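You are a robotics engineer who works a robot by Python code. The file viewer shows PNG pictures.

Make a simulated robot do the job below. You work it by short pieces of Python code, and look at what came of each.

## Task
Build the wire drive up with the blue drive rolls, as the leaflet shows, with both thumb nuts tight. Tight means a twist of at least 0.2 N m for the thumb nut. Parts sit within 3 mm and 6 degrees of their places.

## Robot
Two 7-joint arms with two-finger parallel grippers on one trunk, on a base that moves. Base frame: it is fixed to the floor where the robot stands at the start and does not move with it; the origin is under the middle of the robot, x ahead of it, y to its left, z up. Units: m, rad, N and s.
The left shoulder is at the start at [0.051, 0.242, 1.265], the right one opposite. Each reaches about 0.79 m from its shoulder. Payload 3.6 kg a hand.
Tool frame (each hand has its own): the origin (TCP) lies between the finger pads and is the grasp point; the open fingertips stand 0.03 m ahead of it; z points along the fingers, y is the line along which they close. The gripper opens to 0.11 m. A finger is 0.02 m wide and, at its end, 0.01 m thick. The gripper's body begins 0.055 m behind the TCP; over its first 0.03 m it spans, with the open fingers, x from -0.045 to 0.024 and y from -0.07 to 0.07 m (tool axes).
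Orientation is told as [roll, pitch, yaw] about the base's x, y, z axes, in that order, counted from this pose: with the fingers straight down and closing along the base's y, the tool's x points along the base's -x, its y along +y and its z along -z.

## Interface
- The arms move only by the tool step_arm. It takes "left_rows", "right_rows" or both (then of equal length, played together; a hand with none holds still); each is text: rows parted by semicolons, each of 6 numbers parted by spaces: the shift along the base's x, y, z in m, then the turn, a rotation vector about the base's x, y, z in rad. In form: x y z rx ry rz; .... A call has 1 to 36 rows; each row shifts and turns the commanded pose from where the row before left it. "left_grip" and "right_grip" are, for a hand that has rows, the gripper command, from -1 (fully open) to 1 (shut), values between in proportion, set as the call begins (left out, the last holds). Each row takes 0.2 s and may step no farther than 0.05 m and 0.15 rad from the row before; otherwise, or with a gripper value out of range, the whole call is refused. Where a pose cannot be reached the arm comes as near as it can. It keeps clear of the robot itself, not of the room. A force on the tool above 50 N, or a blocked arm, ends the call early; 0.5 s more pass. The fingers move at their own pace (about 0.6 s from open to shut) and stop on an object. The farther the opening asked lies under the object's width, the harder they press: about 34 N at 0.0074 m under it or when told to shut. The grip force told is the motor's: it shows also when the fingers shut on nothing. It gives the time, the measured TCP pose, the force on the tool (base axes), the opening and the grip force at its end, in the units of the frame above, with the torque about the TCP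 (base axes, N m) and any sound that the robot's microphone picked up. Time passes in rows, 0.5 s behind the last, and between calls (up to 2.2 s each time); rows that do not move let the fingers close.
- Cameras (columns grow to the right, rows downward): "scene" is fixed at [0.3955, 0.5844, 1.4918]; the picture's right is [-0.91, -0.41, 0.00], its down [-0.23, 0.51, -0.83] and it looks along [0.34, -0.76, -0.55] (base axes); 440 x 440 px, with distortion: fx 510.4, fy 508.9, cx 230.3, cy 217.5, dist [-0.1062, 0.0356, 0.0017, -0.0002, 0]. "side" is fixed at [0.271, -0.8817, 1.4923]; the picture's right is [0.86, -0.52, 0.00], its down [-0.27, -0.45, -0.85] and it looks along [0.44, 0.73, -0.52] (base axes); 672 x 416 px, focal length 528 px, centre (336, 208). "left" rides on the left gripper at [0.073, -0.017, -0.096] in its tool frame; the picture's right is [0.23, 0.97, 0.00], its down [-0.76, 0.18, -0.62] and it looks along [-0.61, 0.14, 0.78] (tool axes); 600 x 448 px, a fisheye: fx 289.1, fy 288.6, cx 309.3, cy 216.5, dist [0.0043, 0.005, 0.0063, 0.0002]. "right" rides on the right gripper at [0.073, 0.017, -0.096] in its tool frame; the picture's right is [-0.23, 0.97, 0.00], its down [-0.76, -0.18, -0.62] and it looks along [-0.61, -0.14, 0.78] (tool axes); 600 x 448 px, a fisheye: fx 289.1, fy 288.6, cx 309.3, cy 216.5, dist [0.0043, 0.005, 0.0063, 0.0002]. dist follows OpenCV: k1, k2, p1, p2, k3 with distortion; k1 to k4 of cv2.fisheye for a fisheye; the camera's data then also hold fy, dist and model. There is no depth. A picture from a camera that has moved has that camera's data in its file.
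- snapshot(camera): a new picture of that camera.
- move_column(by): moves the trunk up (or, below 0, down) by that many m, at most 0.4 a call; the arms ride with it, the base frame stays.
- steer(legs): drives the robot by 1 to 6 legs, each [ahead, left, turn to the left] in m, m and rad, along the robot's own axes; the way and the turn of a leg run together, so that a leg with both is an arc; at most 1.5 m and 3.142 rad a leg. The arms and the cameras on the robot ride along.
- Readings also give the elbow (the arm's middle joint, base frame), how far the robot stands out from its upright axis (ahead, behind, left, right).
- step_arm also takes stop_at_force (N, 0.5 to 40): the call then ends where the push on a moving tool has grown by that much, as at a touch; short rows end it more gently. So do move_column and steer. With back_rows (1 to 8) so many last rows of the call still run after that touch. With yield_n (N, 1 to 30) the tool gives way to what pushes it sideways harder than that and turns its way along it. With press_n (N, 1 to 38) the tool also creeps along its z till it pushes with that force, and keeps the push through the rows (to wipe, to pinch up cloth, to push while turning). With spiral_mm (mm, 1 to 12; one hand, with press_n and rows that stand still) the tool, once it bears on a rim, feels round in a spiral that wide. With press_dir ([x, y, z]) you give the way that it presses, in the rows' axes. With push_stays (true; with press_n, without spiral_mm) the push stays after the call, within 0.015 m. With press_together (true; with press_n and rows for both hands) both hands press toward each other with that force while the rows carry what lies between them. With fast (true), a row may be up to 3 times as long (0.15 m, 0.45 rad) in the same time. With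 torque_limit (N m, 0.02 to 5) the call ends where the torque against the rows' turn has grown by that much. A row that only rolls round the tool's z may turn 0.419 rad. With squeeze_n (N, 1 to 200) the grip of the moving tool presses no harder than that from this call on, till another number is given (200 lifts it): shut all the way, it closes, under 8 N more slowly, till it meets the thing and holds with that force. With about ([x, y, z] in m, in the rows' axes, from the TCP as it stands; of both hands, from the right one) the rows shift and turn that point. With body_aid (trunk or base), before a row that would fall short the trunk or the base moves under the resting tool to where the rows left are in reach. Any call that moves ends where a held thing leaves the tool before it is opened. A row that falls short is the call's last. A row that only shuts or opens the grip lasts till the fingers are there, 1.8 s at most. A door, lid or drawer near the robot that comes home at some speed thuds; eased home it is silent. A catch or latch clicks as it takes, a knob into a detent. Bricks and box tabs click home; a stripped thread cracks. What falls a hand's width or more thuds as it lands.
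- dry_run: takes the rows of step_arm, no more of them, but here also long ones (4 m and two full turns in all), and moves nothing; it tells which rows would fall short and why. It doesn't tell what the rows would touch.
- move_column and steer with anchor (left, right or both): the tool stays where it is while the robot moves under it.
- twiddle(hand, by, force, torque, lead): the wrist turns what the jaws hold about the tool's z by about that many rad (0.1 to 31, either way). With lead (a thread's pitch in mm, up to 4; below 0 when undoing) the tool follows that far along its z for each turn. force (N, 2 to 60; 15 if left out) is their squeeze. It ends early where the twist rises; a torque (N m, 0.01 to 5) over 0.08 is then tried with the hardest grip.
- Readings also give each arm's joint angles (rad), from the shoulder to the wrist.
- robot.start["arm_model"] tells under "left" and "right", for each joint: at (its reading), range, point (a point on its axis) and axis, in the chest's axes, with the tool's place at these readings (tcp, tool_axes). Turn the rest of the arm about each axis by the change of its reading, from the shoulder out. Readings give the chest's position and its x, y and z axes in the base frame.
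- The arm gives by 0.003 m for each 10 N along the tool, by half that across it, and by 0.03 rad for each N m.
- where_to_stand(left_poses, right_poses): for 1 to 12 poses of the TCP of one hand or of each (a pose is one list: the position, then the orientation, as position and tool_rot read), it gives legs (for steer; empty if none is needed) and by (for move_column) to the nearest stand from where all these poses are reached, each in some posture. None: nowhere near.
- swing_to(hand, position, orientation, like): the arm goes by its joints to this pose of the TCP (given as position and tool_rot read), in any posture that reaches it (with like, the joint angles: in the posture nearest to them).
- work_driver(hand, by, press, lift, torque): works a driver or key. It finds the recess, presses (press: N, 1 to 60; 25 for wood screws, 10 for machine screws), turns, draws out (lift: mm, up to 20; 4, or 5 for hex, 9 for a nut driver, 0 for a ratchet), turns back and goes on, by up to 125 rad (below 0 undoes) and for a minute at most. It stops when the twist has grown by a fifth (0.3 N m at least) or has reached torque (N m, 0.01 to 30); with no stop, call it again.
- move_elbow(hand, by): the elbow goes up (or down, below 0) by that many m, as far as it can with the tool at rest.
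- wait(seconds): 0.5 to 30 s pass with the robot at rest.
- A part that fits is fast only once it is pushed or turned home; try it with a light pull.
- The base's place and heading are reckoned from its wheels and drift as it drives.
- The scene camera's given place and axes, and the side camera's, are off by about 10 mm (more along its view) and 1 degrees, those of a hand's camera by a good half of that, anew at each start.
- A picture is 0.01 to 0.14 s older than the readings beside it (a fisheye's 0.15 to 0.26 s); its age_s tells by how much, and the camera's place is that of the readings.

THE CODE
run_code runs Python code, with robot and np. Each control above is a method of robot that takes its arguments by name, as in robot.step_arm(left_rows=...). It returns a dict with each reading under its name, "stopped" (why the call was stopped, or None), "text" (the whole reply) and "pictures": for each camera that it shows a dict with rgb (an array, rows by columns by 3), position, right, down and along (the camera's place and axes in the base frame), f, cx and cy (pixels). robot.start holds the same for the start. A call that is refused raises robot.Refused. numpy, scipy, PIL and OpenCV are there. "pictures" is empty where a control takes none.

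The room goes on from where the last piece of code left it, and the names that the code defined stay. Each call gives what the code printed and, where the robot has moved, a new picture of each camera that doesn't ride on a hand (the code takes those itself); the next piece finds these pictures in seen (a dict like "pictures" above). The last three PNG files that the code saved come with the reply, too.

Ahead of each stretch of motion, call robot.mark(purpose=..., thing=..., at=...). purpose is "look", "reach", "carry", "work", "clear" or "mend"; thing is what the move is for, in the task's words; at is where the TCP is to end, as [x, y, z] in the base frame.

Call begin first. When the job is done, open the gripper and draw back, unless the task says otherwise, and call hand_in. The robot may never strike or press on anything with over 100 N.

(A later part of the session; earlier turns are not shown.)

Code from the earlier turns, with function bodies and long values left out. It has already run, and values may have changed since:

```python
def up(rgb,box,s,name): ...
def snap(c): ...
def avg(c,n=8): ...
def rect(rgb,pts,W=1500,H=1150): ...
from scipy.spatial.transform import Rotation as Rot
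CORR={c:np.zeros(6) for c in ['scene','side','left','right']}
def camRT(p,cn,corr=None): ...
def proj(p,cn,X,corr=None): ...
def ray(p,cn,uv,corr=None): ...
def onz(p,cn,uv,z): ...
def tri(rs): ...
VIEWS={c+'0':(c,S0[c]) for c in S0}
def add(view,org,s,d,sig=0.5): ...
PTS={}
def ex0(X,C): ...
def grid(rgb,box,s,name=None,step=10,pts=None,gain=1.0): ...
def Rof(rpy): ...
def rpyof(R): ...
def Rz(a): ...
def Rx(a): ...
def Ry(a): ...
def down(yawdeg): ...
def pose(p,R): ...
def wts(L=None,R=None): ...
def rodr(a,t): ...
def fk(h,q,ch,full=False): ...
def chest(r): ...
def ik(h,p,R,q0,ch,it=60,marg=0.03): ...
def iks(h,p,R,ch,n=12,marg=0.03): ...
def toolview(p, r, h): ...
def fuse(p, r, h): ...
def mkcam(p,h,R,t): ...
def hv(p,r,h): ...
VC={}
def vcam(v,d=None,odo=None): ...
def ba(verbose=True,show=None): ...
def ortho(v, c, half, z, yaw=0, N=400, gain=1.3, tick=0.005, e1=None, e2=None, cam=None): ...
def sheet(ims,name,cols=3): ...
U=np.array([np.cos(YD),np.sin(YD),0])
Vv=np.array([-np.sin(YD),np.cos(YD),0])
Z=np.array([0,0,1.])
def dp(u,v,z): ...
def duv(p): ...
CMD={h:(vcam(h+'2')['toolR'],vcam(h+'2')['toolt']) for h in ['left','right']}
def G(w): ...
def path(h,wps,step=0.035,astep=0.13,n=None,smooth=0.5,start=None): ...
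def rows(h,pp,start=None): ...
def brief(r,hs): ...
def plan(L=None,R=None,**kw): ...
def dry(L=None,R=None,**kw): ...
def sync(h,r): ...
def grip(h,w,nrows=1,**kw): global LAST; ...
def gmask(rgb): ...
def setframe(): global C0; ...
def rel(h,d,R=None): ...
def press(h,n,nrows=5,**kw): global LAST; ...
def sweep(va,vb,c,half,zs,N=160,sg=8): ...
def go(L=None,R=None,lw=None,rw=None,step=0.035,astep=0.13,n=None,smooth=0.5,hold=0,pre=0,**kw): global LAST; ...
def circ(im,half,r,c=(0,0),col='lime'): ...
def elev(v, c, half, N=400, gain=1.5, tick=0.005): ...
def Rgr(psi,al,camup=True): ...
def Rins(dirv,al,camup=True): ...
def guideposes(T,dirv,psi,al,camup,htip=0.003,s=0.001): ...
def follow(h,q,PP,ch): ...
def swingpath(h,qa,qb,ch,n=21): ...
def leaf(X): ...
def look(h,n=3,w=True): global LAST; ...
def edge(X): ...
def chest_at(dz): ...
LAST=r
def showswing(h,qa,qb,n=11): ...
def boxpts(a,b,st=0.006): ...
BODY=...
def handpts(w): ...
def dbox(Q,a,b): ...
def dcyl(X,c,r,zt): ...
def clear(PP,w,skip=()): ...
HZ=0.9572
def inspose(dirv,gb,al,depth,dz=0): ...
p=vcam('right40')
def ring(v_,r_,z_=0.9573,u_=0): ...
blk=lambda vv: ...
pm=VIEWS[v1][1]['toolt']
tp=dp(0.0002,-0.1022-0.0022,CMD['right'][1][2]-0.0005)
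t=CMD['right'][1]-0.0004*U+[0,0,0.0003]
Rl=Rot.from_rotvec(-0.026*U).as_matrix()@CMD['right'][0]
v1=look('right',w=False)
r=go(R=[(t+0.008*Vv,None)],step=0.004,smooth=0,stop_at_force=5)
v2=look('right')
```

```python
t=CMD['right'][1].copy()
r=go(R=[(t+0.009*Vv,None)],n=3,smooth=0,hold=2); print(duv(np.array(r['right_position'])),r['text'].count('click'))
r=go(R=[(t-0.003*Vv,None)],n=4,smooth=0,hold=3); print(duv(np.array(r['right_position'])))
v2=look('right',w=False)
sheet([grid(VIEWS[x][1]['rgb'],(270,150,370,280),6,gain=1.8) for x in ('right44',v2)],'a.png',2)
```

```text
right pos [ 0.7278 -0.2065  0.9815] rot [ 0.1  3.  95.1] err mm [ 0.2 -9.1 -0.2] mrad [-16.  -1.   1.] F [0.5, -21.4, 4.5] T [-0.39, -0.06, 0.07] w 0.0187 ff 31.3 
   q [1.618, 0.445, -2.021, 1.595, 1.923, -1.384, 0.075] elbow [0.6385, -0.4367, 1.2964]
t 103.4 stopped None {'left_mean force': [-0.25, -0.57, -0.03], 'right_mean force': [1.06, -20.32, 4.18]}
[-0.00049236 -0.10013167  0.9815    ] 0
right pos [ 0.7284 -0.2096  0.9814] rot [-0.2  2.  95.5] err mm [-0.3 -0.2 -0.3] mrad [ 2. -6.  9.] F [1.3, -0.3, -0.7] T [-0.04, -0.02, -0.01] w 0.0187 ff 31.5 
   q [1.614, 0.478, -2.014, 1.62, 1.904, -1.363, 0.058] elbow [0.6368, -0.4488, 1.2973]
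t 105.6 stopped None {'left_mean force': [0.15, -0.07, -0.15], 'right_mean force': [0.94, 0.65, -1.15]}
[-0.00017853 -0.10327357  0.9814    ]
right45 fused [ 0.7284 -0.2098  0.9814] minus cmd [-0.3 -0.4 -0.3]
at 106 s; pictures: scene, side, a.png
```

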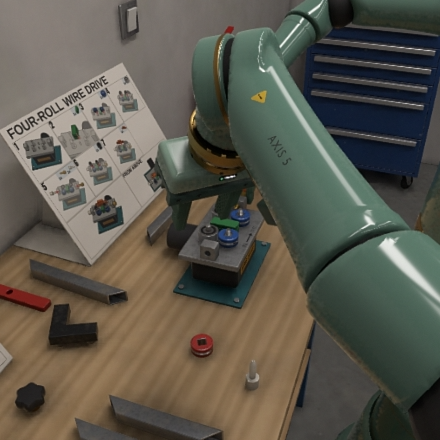

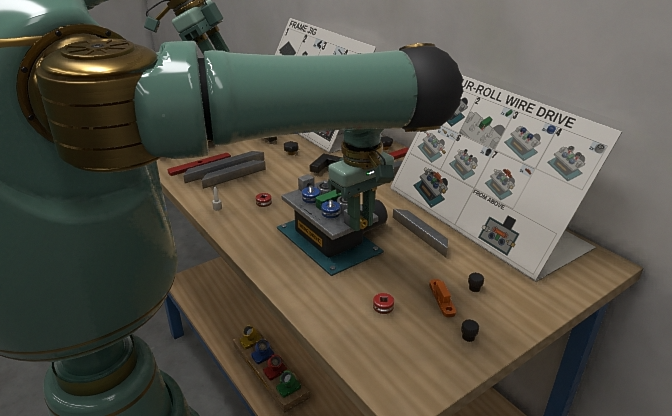

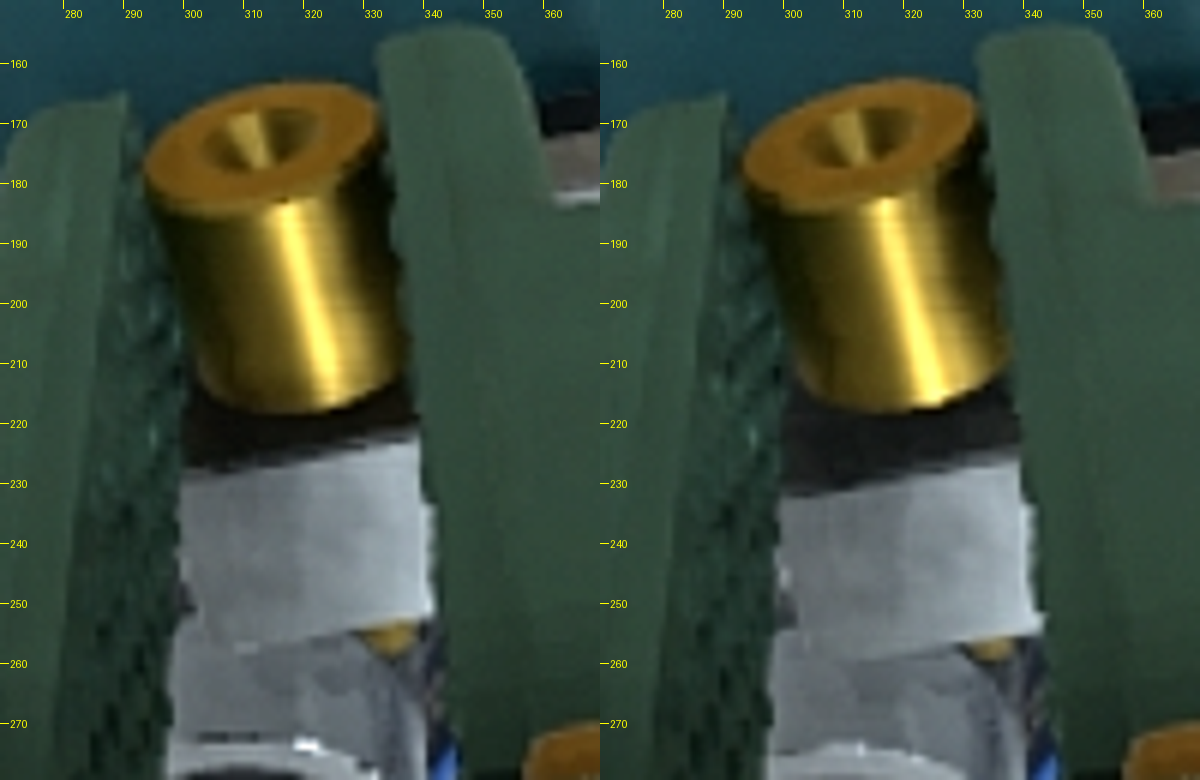

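```python
r=go(R=[(t+0.0015*Vv,None)],n=2,smooth=0,hold=2)
NB=PTS['nutB']; NA=PTS['nutA']; print(NA,NB)
robot.mark(purpose='clear',thing='brass outlet guide',at=[float(NB[0]),float(NB[1]),0.96])
r=grip('right',0.036)
r=go(R=[(t-0.004*Vv+[0,0,0.045],None)],step=0.02)
v=look('right')
p=vcam(v)
grid(p['rgb'],(230,90,410,260),6,'a.png',gain=1.5,pts=[proj(p,'right',ring(-0.087,0.01)),proj(p,'right',ring(-0.1055,0.01)),proj(p,'right',blk(-0.087)),proj(p,'right',dp(0,-0.087+0.0358,0.9573))])
```

```text
right pos [ 0.7273 -0.2058  0.9823] rot [-0.2  2.2 95.2] err mm [-1.  -0.9  0.6] mrad [-1. -5.  4.] F [0.6, -3.4, -1.0] T [-0.13, 0.01, -0.02] w 0.0187 ff 31.4 
   q [1.614, 0.466, -2.014, 1.611, 1.908, -1.368, 0.065] elbow [0.6378, -0.4439, 1.2964]
t 106.5 stopped None {'left_mean force': [-0.21, 0.4, -0.5], 'right_mean force': [0.82, -3.07, -0.71]}
[ 0.87172122 -0.37381809  0.88396167] [ 0.77797159 -0.45829882  0.88398653]
right pos [ 0.7281 -0.2067  0.9821] rot [-0.1  2.5 95.4] err mm [-0.2 -1.8  0.4] mrad [-6. -4.  7.] F [-0.8, 0.4, 0.9] T [0.02, 0.01, -0.01] w 0.0359 ff 0.1 
   q [1.616, 0.464, -2.014, 1.611, 1.909, -1.372, 0.066] elbow [0.6378, -0.4439, 1.2964]
t 107.6 stopped None {'left_mean force': [0.25, 0.12, -0.19], 'right_mean force': [0.02, -0.45, -0.12]}
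right pos [ 0.7294 -0.209   1.0277] rot [ 0.   1.9 95.4] err mm [0.6 1.4 1. ] mrad [ 4. -2.  7.] F [-0.2, 0.4, -1.1] T [-0.05, 0.01, 0.02] w 0.0359 ff 0.1 
   q [1.709, 0.506, -1.99, 1.677, 2.005, -1.442, 0.082] elbow [0.6343, -0.456, 1.3258]
t 108.8 stopped None {}
right46 fused [ 0.7281 -0.2095  1.0266] minus cmd [-0.7  0.9 -0.1]
at 109 s; pictures: scene, side, a.png
```

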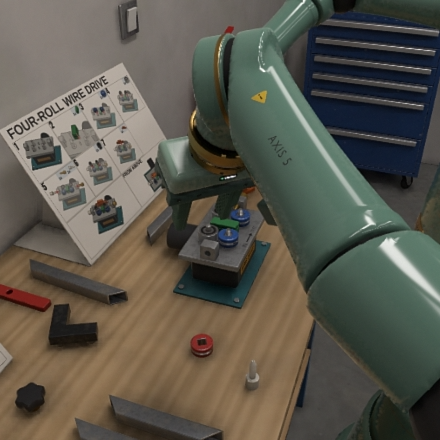

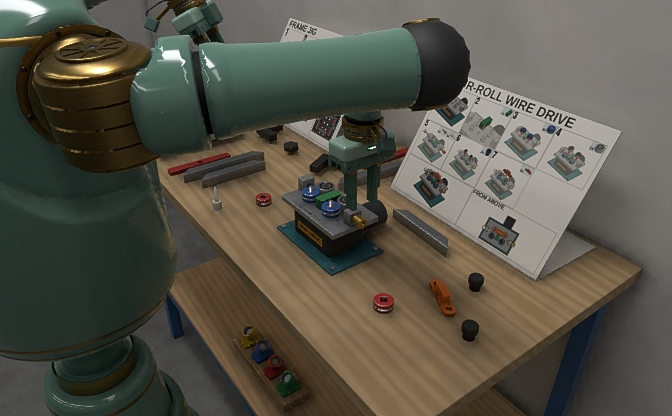

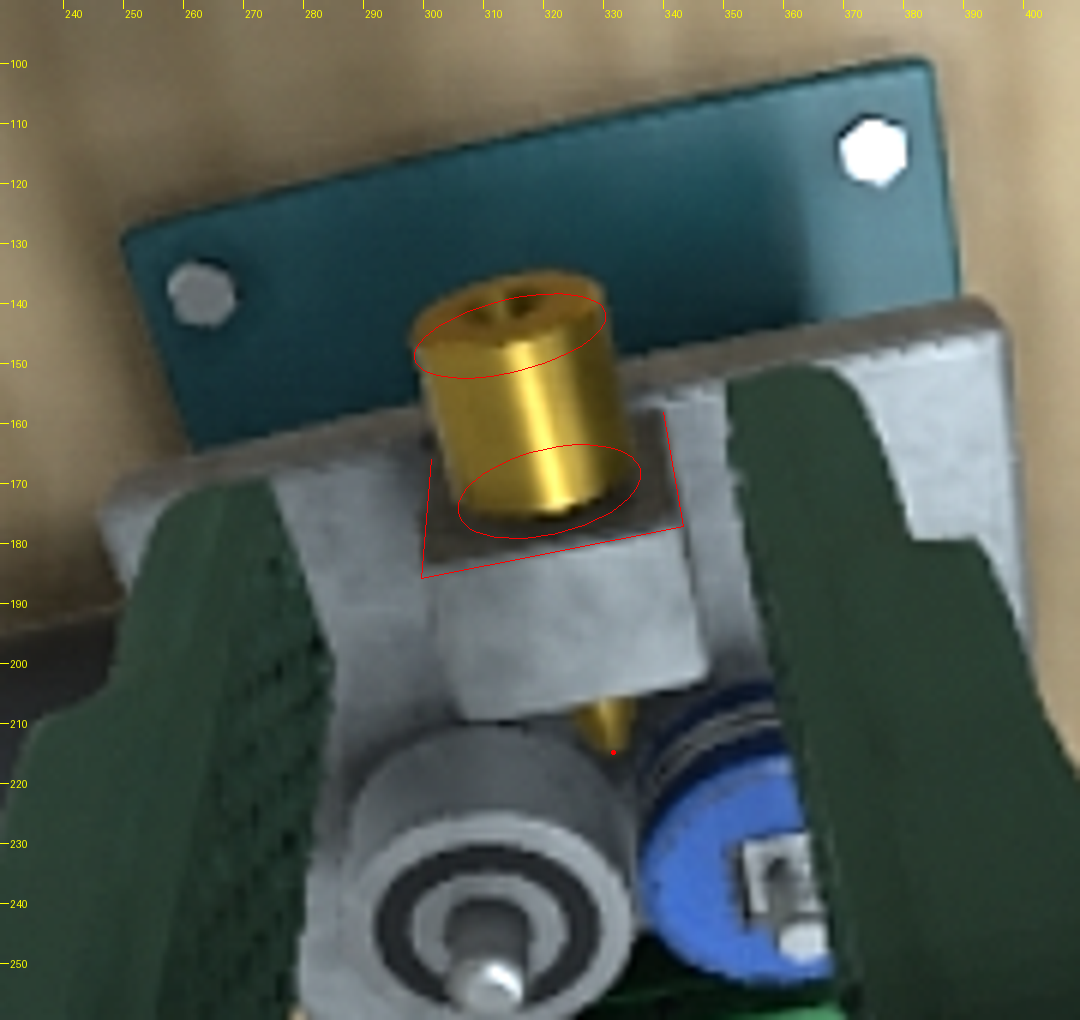

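```python
W=[((0.755,-0.36,1.02),down(92)),((NB[0],NB[1],0.97),down(90)),((NB[0],NB[1],0.932),None)]
dry(R=W)
robot.mark(purpose='reach',thing='thumb nut 1',at=[float(NB[0]),float(NB[1]),0.902])
r=go(R=W,rw=0.042,step=0.04)
vN=look('right')
sheet([circ(ortho(vN,NB,.03,.884,0,N=600,gain=2),.03,.012),elev(vN,(NB[0],NB[1],0.875),.03,N=600,gain=2),elev('right25',(NB[0],NB[1],0.875),.03,N=600,gain=2),elev('right32',(NA[0],NA[1],0.875),.03,N=600,gain=2)],'a.png',2)
WT=PTS['wtip']; ch=chest(LAST)
for psi in [-25,-30,-35,-40]:
    Rg,tg,Ri,ti=guideposes(WT,-Vv,psi,22,False,htip=0.003,s=0.001)
    pre=tg+[0,0,0.075]
    W=[((0.585,0.15,1.07),Rgr(-37,42,False)),(pre,Rg),(tg,None),(tg+[0,0,0.07],None),((0.60,0.10,1.01),Rgr(-50,52,False)),(ti(-0.035)+[0,0,0.022],Ri),(ti(0.024),None)]
    PP=path('left',W,step=0.045,astep=0.15,smooth=0.2); d=robot.dry_run(left_rows=rows('left',PP)); print(psi,d['text'][:200])
    qs,em=follow('left',LAST['left_joint angles'],PP,ch); print(em,np.abs(np.diff(qs,axis=0)).max(0).round(2))
    clear([(Rg,tg)],0.04,skip=('white',)); X=tg+BODY@Rg.T; print(np.hypot(np.maximum(0,edge(X)),np.maximum(0,X[:,2]-0.86)).min())
```

```text
10 rows: every row is in reach
right pos [ 0.7785 -0.458   0.934 ] rot [-0.2  0.1 90.5] err mm [0.5 0.3 2. ] mrad [-1. -3.  8.] F [0.7, -0.5, 0.2] T [0.0, 0.02, 0.01] w 0.0419 ff 0.1 
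   q [1.452, 0.974, -1.953, 1.422, 1.878, -1.215, -0.592] elbow [0.5604, -0.5835, 1.2683]
t 111.6 stopped None {}
right47 fused [ 0.7786 -0.4581  0.9336] minus cmd [0.6 0.2 1.6]
-25 every row is in reach
8.459563827228123e-05 [0.5  0.26 0.44 0.16 0.74 0.36 0.49]
1 {'table': (0.003, 0), 'tubes': (0.0177, 0)}
0.01765225105815038
-30 every row is in reach
4.545984523231334e-05 [0.59 0.24 0.55 0.16 0.72 0.36 0.43]
1 {'table': (0.003, 0), 'tubes': (0.0091, 0)}
0.0170706963507761
-35 every row is in reach
7.738865244201609e-05 [0.67 0.19 0.61 0.16 0.62 0.37 0.31]
1 {'table': (0.003, 0), 'tubes': (0.0023, 0)}
0.007985487564824806
-40 every row is in reach
4.0929245854080327e-05 [0.62 0.13 0.56 0.16 0.4  0.37 0.16]
1 {'table': (0.0, 0), 'tubes': (0.0, 0)}
0.0
at 112 s; pictures: scene, side, a.png
```

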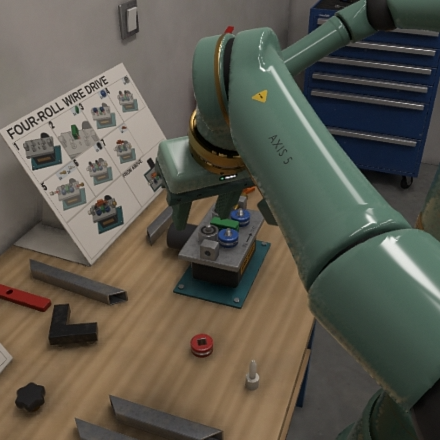

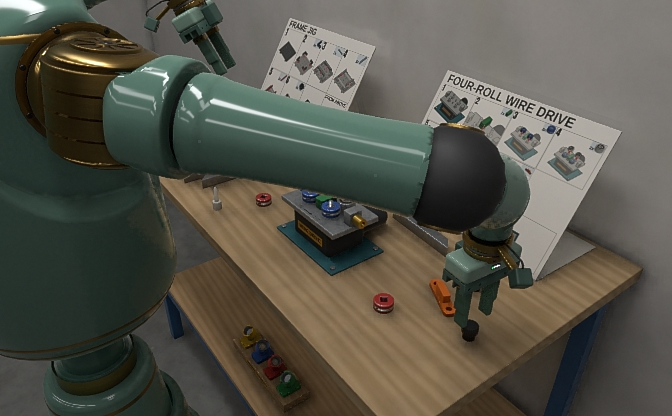

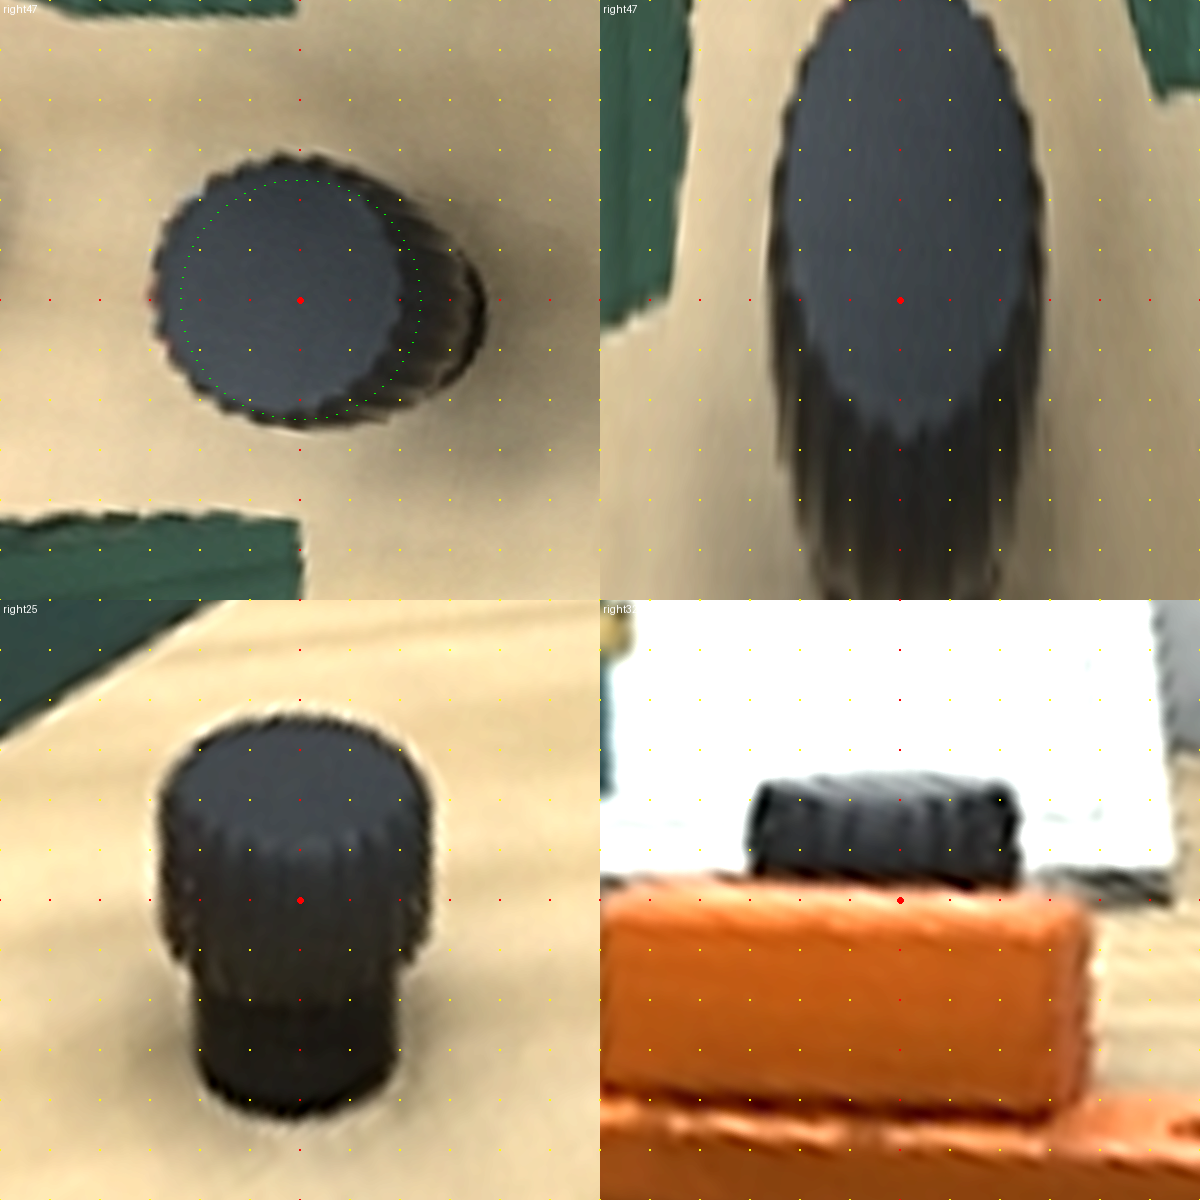

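```python
psi=-26
Rg,tg,Ri,ti=guideposes(WT,-Vv,psi,22,False,htip=0.003,s=0.001)
pre=tg+[0,0,0.075]
W=[((0.585,0.15,1.07),Rgr(-33,42,False)),(pre,Rg)]
clear(path('left',W+[(tg,None)],step=0.015,astep=0.06),0.04); dry(L=W+[(tg,None)])
robot.mark(purpose='reach',thing='white inlet guide',at=tg.tolist())
r=go(L=W,lw=0.040,smooth=0.8)
v=look('left'); p=vcam(v)
grid(p['rgb'],(100,0,500,290),3.6,'a.png',gain=1.3,pts=[proj(p,'left',[[WT[0],WT[1],0.860],[WT[0],WT[1],0.9143]])]+[proj(p,'left',PTS[k]) for k in ['sNL','sNR','dL','dR','redL']])
```

```text
23 {'white': (0.01, 18), 'table': (0.003, 22), 'tubes': (0.016, 22)}
11 rows: every row is in reach
left pos [0.5462 0.1367 0.9584] rot [  0.8 -67.9 -26.8] err mm [ 0.9 -0.1  0.4] mrad [ 6. -1. -0.] F [0.2, 0.7, -0.8] T [0.0, -0.01, 0.0] w 0.0398 ff 0.0 
   q [-0.339, 1.042, -0.452, 2.152, -0.499, -0.164, 1.243] elbow [0.1587, 0.348, 1.146]
t 114.1 stopped None {}
left48 fused [0.5461 0.1367 0.9582] minus cmd [ 0.8 -0.1  0.2]
at 115 s; pictures: scene, side, a.png
```

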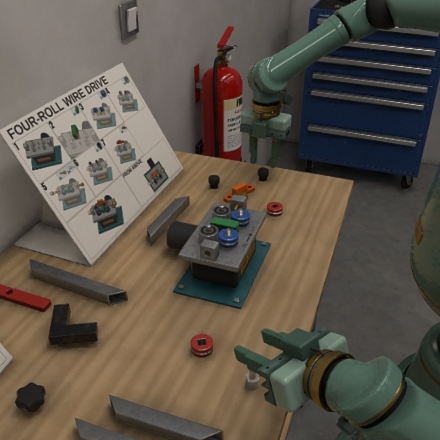

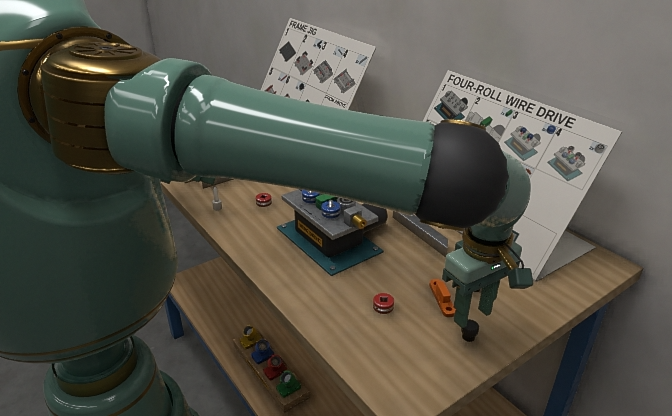

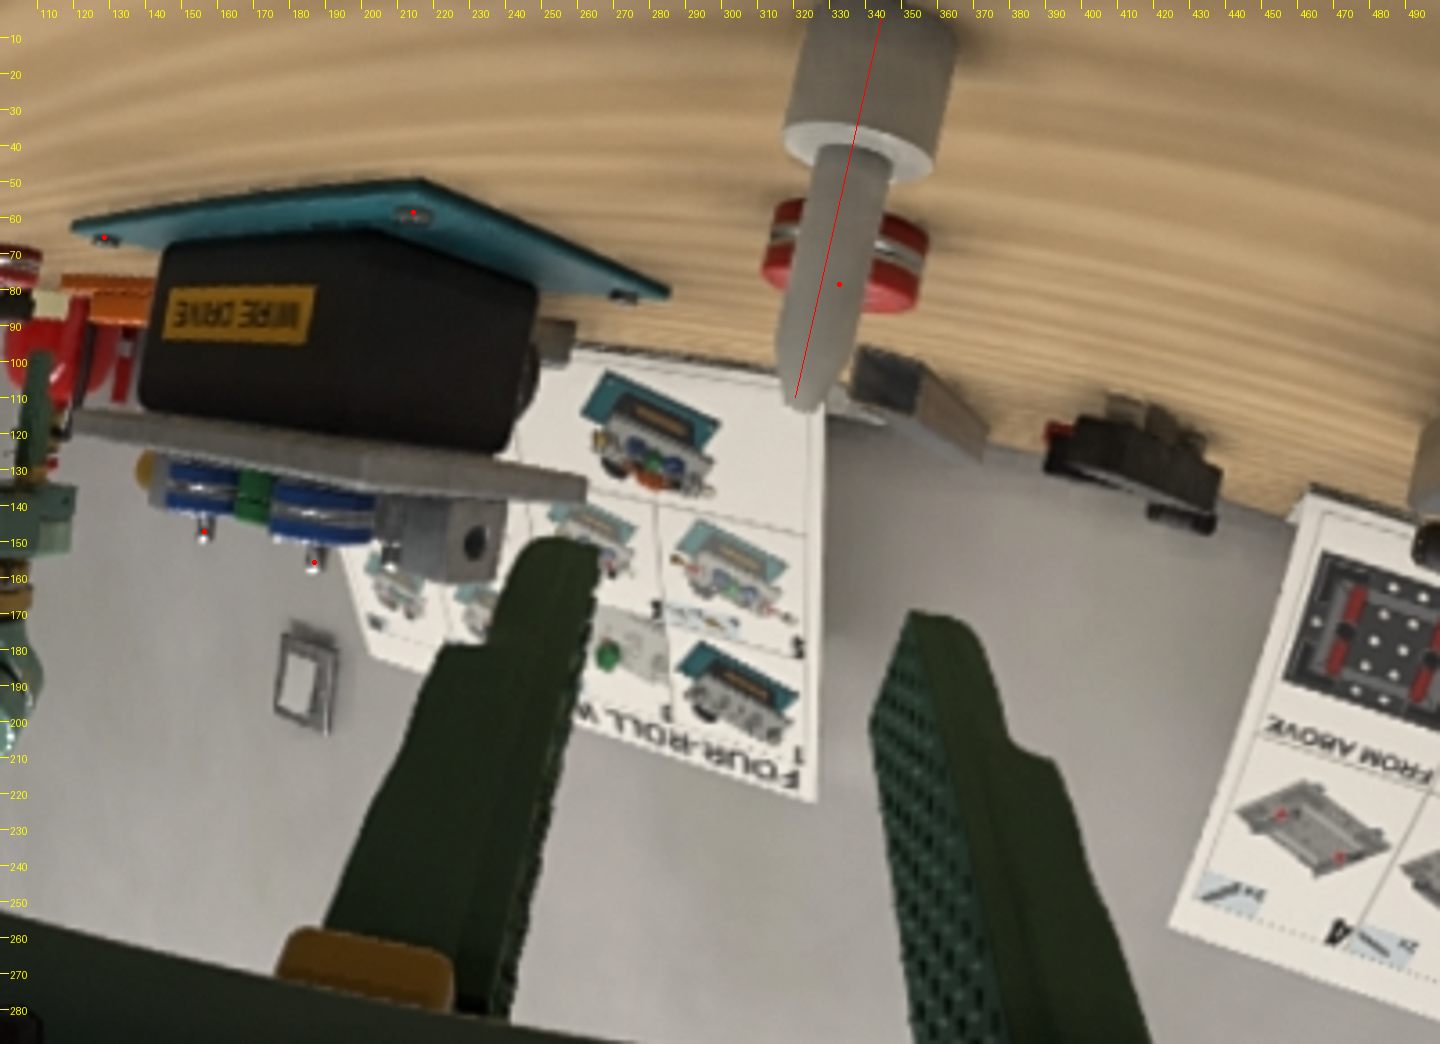

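```python
add('left48',(100,0),3.6,dict(wtip=(799,409),sNL=(413,220),sNR=(104,243),dL=(314,571),dR=(204,540),hoL=(476,545),sFL=(623,301)))
ba(verbose=False); setframe(); print(VC['left48'],PTS['wtip'],duv(PTS['hoL']),CORR['left'])
WT=PTS['wtip']; p=vcam('left48')
sheet([elev('left48',(WT[0],WT[1],0.8895),.035,N=600),ortho('left48',dp(0,0.087,HZ),.02,HZ,e1=Z,e2=-U,gain=1.6,N=600)],'a.png',2)
Rg,tg,Ri,ti=guideposes(WT,-Vv,psi,22,False,htip=0.0035,s=0.001)
off=CMD['left'][1]-p['toolt']; print(off)
W2=[(tg+off,None),(tg+off+[0,0,0.07],None),((0.60,0.10,1.01),Rgr(-50,52,False)),(ti(-0.035)+[0,0,0.022],Ri),(ti(0.024),None)]
dry(L=W2,astep=0.14)
```

```text
C0 [ 0.719  -0.1067  0.    ] [array([-0.0187,  0.034 ,  0.9773]), array([-0.0185, -0.0341,  0.9773]), array([0.0189, 0.0342, 0.9761]), array([ 0.0183, -0.0341,  0.9763]), array([-0.0163, -0.0001,  0.956 ]), array([ 0.0155, -0.    ,  0.956 ])]
[ 0.00002099 -0.00018121 -0.00085655  0.00162756  0.00117447  0.00010902] [0.56602556 0.12732925 0.91482975] [-0.00001597  0.08803859  0.95966781] [ 0.00094876 -0.00145159  0.00487766 -0.00848056  0.00495976  0.00032537]
[-0.00084573  0.00025033  0.00066585]
21 rows: every row is in reach
at 115 s; pictures: scene, side, a.png
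```

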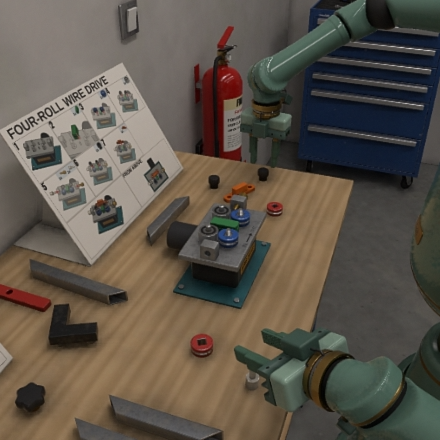

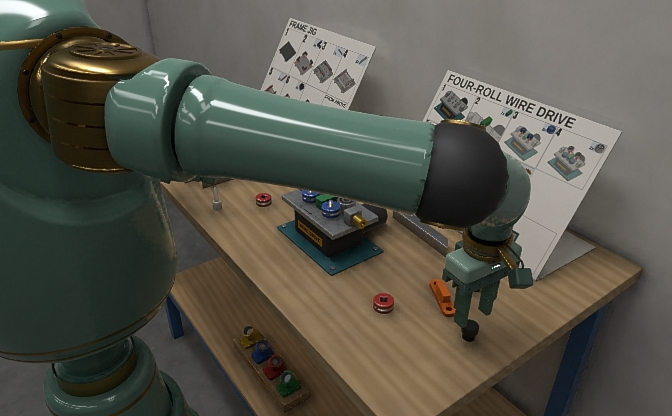

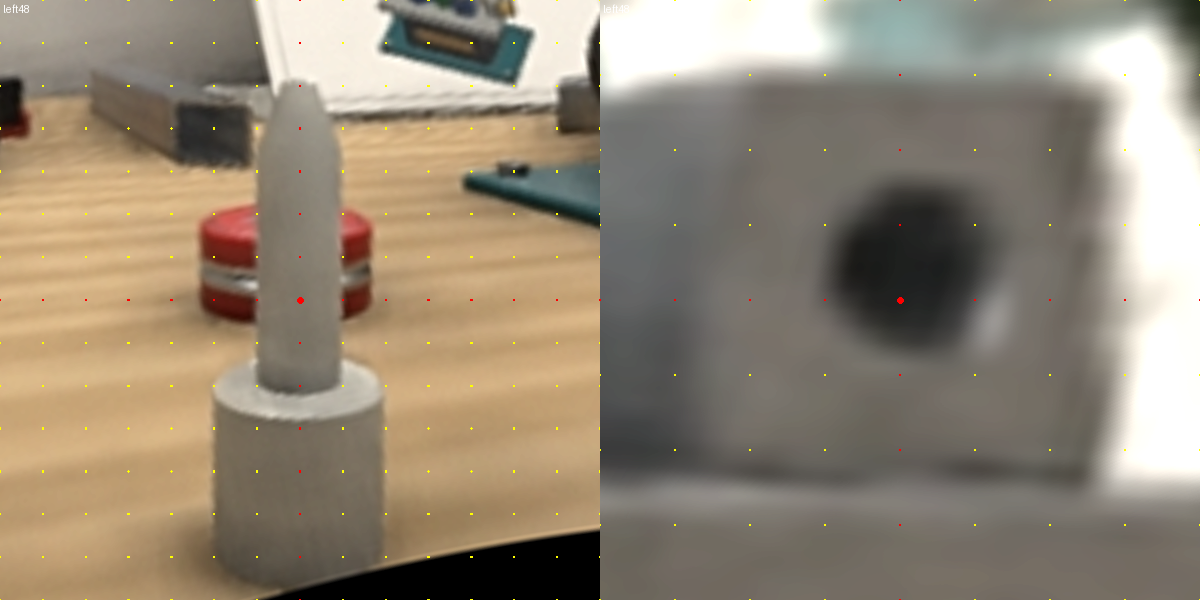

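```python
r=go(L=[(tg+off,None)],step=0.022)
va=look('left'); p=vcam(va); im1=grid(p['rgb'],(200,90,420,290),3,gain=1.6); print(p['toolt']-tg)
if abs(LAST['left_contact_force'][2])<3:
    r=grip('left',0.010)
    vb=look('left'); im2=grid(VIEWS[vb][1]['rgb'],(200,90,420,290),3,gain=1.6)
    sheet([im1,im2],'a.png',2)
    Rm=Rot.from_matrix([VIEWS[x][1]['toolR'] for x in [va,vb]]).mean().as_matrix(); tm=np.mean([VIEWS[x][1]['toolt'] for x in [va,vb]],0)+VC['left48'][:3]*0.5
    wb=Rm.T@(np.array([WT[0],WT[1],0.860])-tm); wa=Rm.T@Z; print(wb,wa); wb[1]=0; wa[1]=0; wa/=np.linalg.norm(wa); alw=np.rad2deg(np.arcsin(-wa[2])); print(alw)
    HZ=0.9588; HU=0.0; LG=0.055
    W=[(CMD['left'][1]+[0,0,0.07],None),((0.60,0.10,1.01),Rgr(-50,52,False)),inspose(-Vv,wb,alw,-0.035,0.022),inspose(-Vv,wb,alw,-0.007)]
    PP=path('left',W,step=0.015,astep=0.06,smooth=1.0); clear(PP,0.019,skip=('white','brass'))
    tips=np.array([t+R@(wb+wa*LG) for R,t in PP]); print(np.array([duv(x) for x in tips[::4]]).round(3))
    dry(L=W+[inspose(-Vv,wb,alw,0.024)],astep=0.14)
```

```text
left pos [0.5442 0.1374 0.8833] rot [  0.7 -67.9 -26.6] err mm [-0.2 -0.3 -0.9] mrad [ 5. -0. -0.] F [-0.3, 0.2, 0.4] T [-0.05, -0.01, 0.02] w 0.0398 ff 0.1 
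   q [-0.337, 0.805, -0.428, 1.881, -0.642, 0.072, 1.086] elbow [0.1482, 0.2967, 1.0941]
t 115.9 stopped None {}
left49 fused [0.5437 0.1372 0.8836] minus cmd [-0.7 -0.5 -0.6]
[-0.00159223 -0.00021693  0.00007337]
left pos [0.5447 0.1377 0.8838] rot [  0.  -68.2 -25.9] err mm [ 0.3  0.  -0.4] mrad [-2. -4.  2.] F [0.3, -0.5, 0.6] T [-0.01, 0.0, -0.01] w 0.0186 ff 29.3 
   q [-0.339, 0.799, -0.421, 1.878, -0.644, 0.084, 1.084] elbow [0.1463, 0.294, 1.0917]
t 117.2 stopped None {'left_mean force': [0.07, -0.37, 0.17], 'right_mean force': [0.13, -0.13, 0.14]}
left50 fused [0.5457 0.1375 0.8836] minus cmd [ 1.3 -0.2 -0.6]
[0.01267855 0.0003637  0.03045992] [-0.92737496  0.00242083 -0.37412541]
21.970335883748376
40 {'table': (0.013, 0), 'tubes': (0.0203, 0), 'blockL': (0.0303, 39), 'plate': (0.0394, 39)}
[[-0.131  0.247  0.925]
 [-0.13   0.245  0.98 ]
 [-0.112  0.226  1.   ]
 [-0.094  0.205  1.014]
 [-0.077  0.185  1.024]
 [-0.06   0.169  1.016]
 [-0.045  0.154  1.007]
 [-0.029  0.142  0.998]
 [-0.015  0.131  0.989]
 [-0.001  0.119  0.978]]
19 rows: every row is in reach
at 118 s; pictures: scene, side, a.png
```

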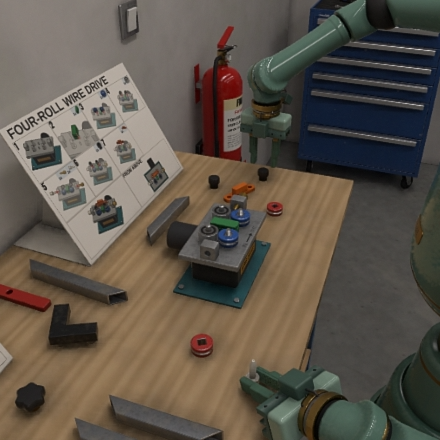

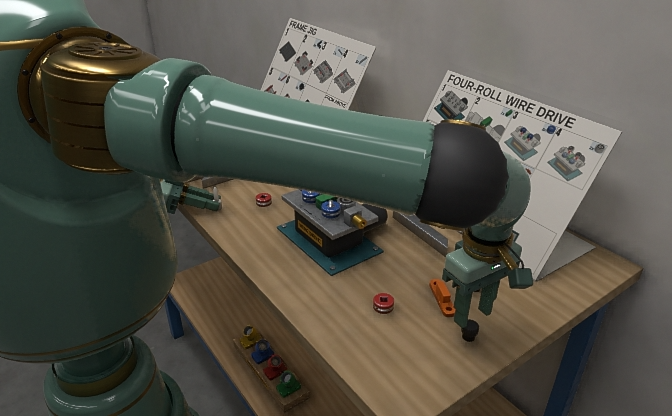

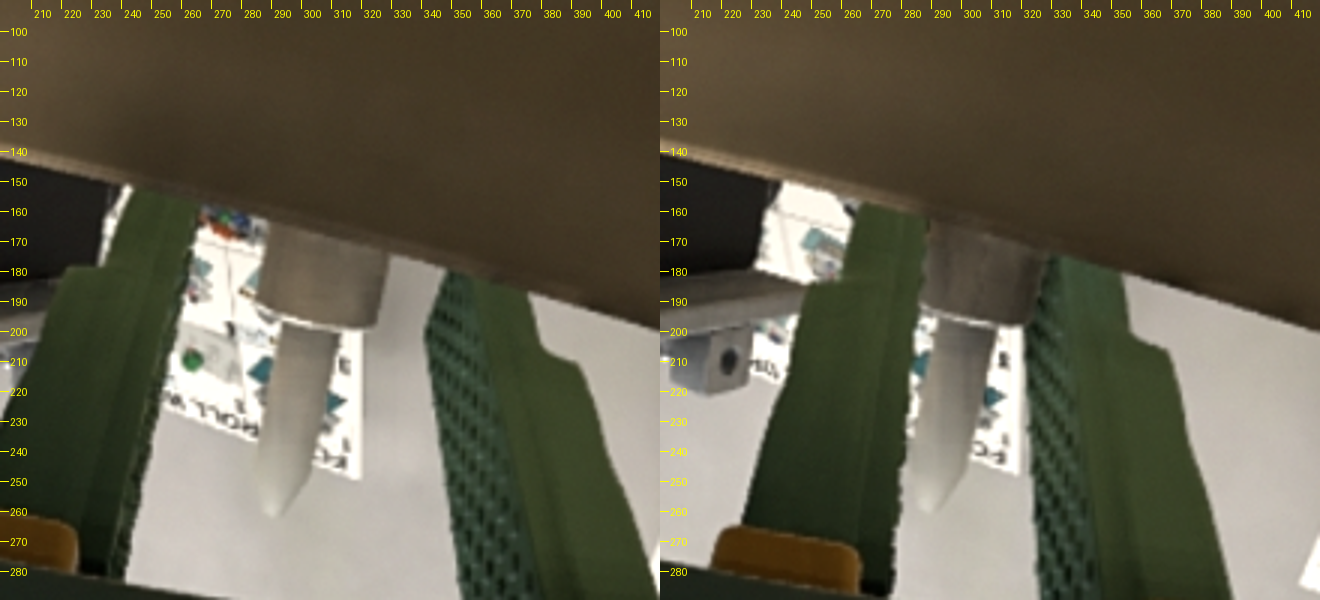

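```python
robot.mark(purpose='carry',thing='white inlet guide',at=inspose(-Vv,wb,alw,0.023)[0].tolist())
r=go(L=W,astep=0.14,smooth=0.5)
v=look('left'); p=vcam(v)
s=avg('scene',4); VIEWS['sceneA']=('scene',s)
tipw=p['toolt']+p['toolR']@(wb+wa*LG); bw=p['toolt']+p['toolR']@wb; print(duv(tipw),duv(bw))
grid(p['rgb'],(130,60,500,320),4,'a.png',gain=1.4,pts=[proj(p,'left',[bw,tipw]),proj(p,'left',ring(0.088,0.0055,HZ))])
grid(s['rgb'],(160,200,260,290),10,'b.png',gain=1.5,pts=[proj(s,'scene',[bw,tipw]),proj(s,'scene',dp(HU,0.088,HZ))])
```

```text
left pos [0.7077 0.019  0.983 ] rot [ -0.2  21.9 -84.9] err mm [ 0.3 -0.6  0.7] mrad [-2.  3. -1.] F [-0.2, 0.4, -1.0] T [0.02, -0.01, -0.01] w 0.0186 ff 30.1 
   q [1.51, 0.115, -1.925, 1.283, 1.981, -1.855, 0.155] elbow [0.5495, 0.1589, 1.2642]
t 121.8 stopped None {}
left51 fused [0.708  0.019  0.9828] minus cmd [ 0.6 -0.5  0.5]
[0.00045125 0.09434644 0.95935521] [0.00047975 0.14934626 0.95921576]
at 122 s; pictures: scene, side, a.png, b.png
```

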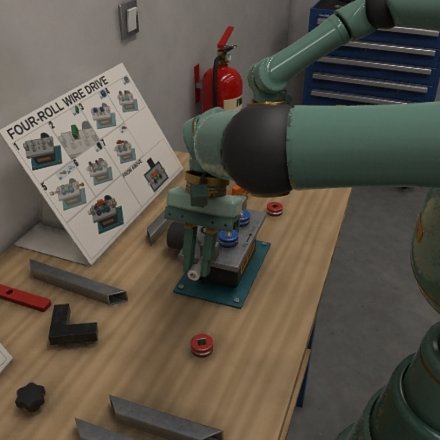

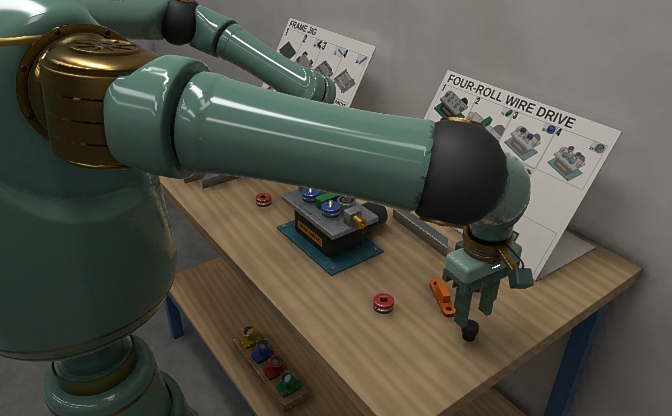

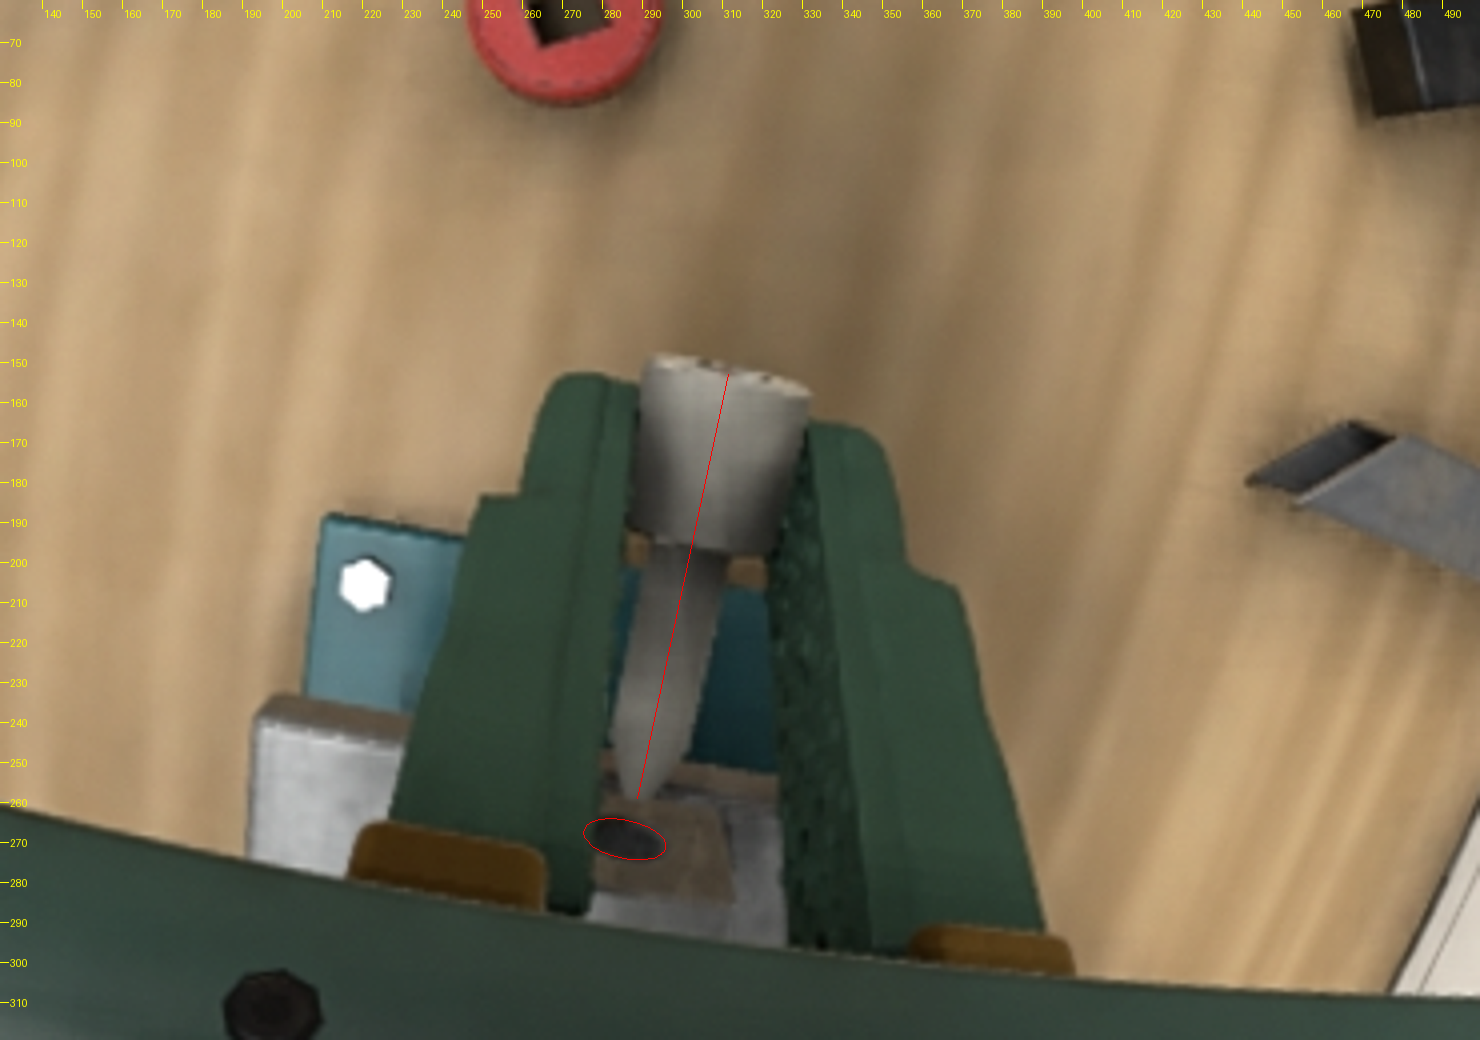

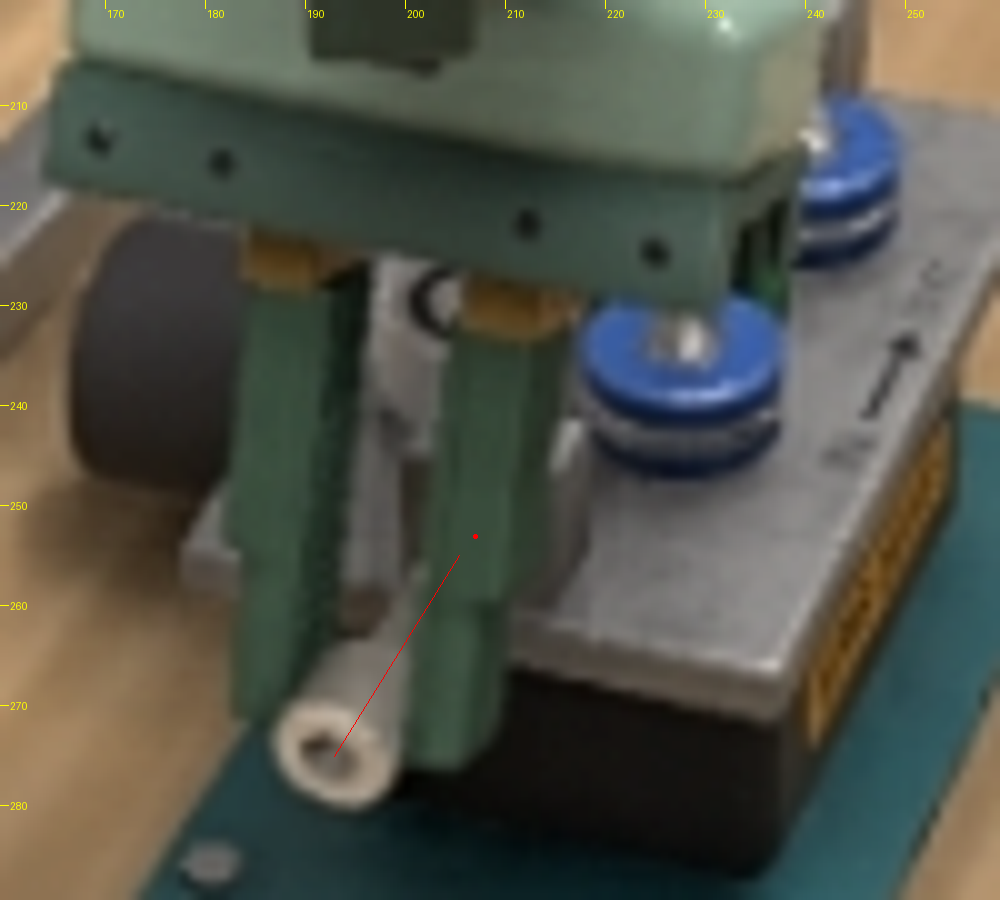

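```python
t=CMD['left'][1]-0.0004*U+[0,0,-0.0004]
clear([(p['toolR'],p['toolt']-0.0305*Vv)],0.019,skip=('white','brass'))
r=go(L=[(t-0.005*Vv,None),(t-0.0305*Vv,None)],step=0.005,smooth=0,stop_at_force=12)
v=look('left',w=False); p=vcam(v)
tipw=p['toolt']+p['toolR']@(wb+wa*LG); bw=p['toolt']+p['toolR']@wb; print(duv(tipw),duv(bw))
grid(p['rgb'],(180,100,460,310),4,'a.png',gain=1.4,pts=[proj(p,'left',[bw,tipw])])
```

```text
1 {'plate': (0.0112, 0), 'rolls': (0.0322, 0), 'blockL': (0.0016, 0)}
left pos [ 0.7109 -0.0113  0.9817] rot [ -0.2  21.8 -84.8] err mm [ 1.1 -0.5 -0.2] mrad [-3.  3.  1.] F [-0.2, 0.9, 2.3] T [0.01, -0.03, 0.01] w 0.0186 ff 30.3 
   q [1.497, 0.031, -1.918, 1.21, 2.004, -1.871, 0.173] elbow [0.554, 0.1313, 1.2604]
t 124.2 stopped None {}
left52 fused [ 0.7103 -0.011   0.9825] minus cmd [ 0.5 -0.2  0.6]
[-0.00004691  0.06419327  0.95906236] [-0.00001914  0.11919306  0.95891015]
at 124 s; pictures: scene, side, a.png
```

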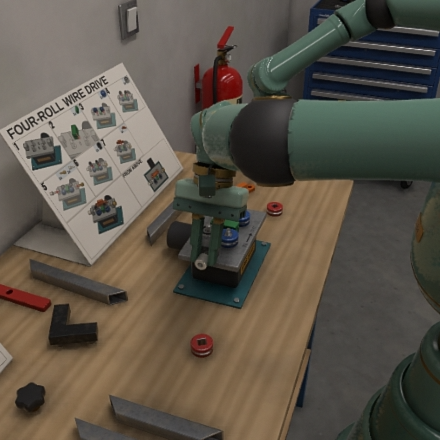

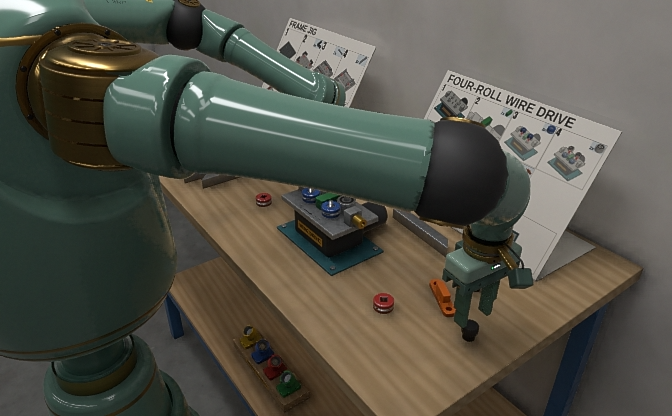

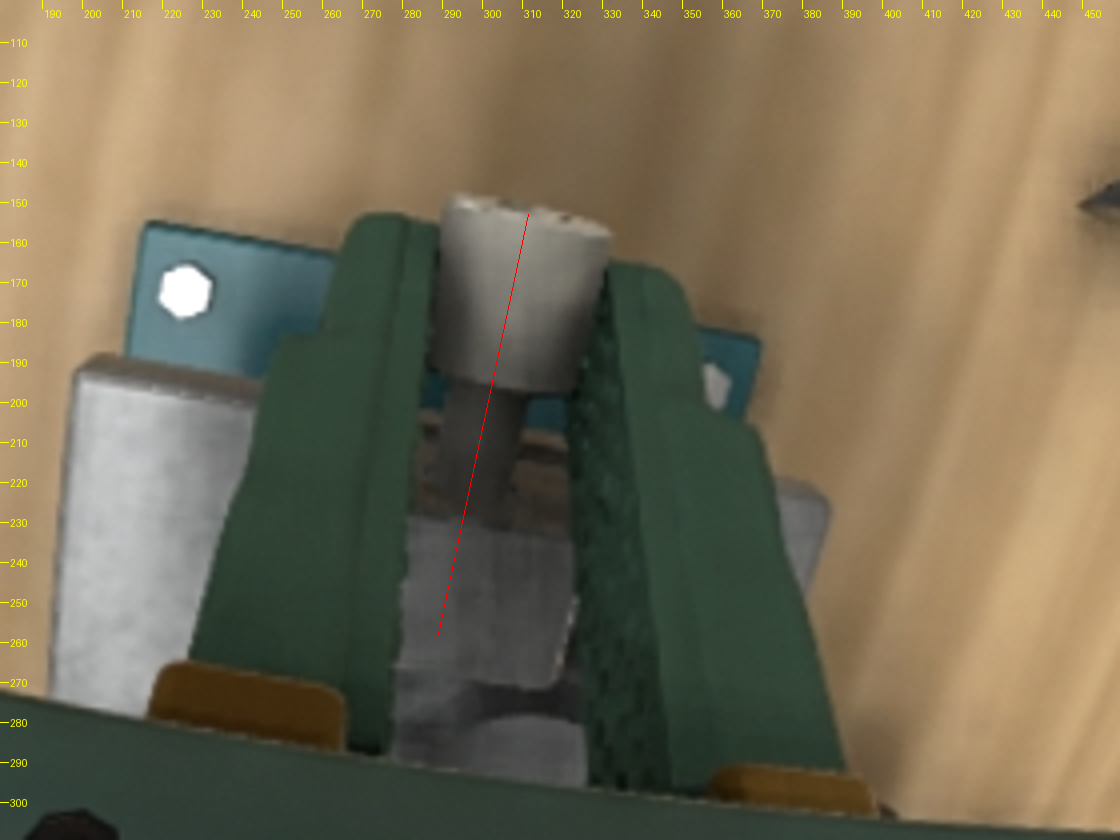

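```python
robot.mark(purpose='work',thing='white inlet guide',at=dp(0,0.102,0.981).tolist())
bv=duv(bw)[1]; Rv=down(-84.75)
tv=dp(-0.0003,bv-0.0045,0.9588+0.021)
PP=path('left',[(tv,Rv)],step=0.004,astep=0.05); clear(PP,0.028,skip=('white','brass'))
r=go(L=[(tv,Rv)],lw=0.028,pre=1,step=0.008,astep=0.12)
v=look('left'); p=vcam(v)
grid(p['rgb'],(230,120,400,290),6,'a.png',gain=1.5,pts=[proj(p,'left',ring(bv,0.01,HZ)),proj(p,'left',ring(bv-0.0195,0.01,HZ)),proj(p,'left',blk(0.088)+np.array([0,0,.001]))])
```

```text
9 {'plate': (0.0115, 0), 'rolls': (0.034, 0), 'blockL': (0.0032, 0)}
left pos [0.7087 0.0074 0.9799] rot [  0.2  -0.1 -84.9] err mm [ 0.5 -0.   0.1] mrad [-1. -3. -2.] F [0.3, 0.4, 0.3] T [0.03, 0.01, 0.03] w 0.0284 ff 0.1 
   q [1.419, 0.323, -1.731, 1.426, 1.862, -1.573, -0.054] elbow [0.5285, 0.2196, 1.2481]
t 126.2 stopped None {}
left53 fused [0.7086 0.0075 0.9805] minus cmd [0.3 0.1 0.7]
at 127 s; pictures: scene, side, a.png
```

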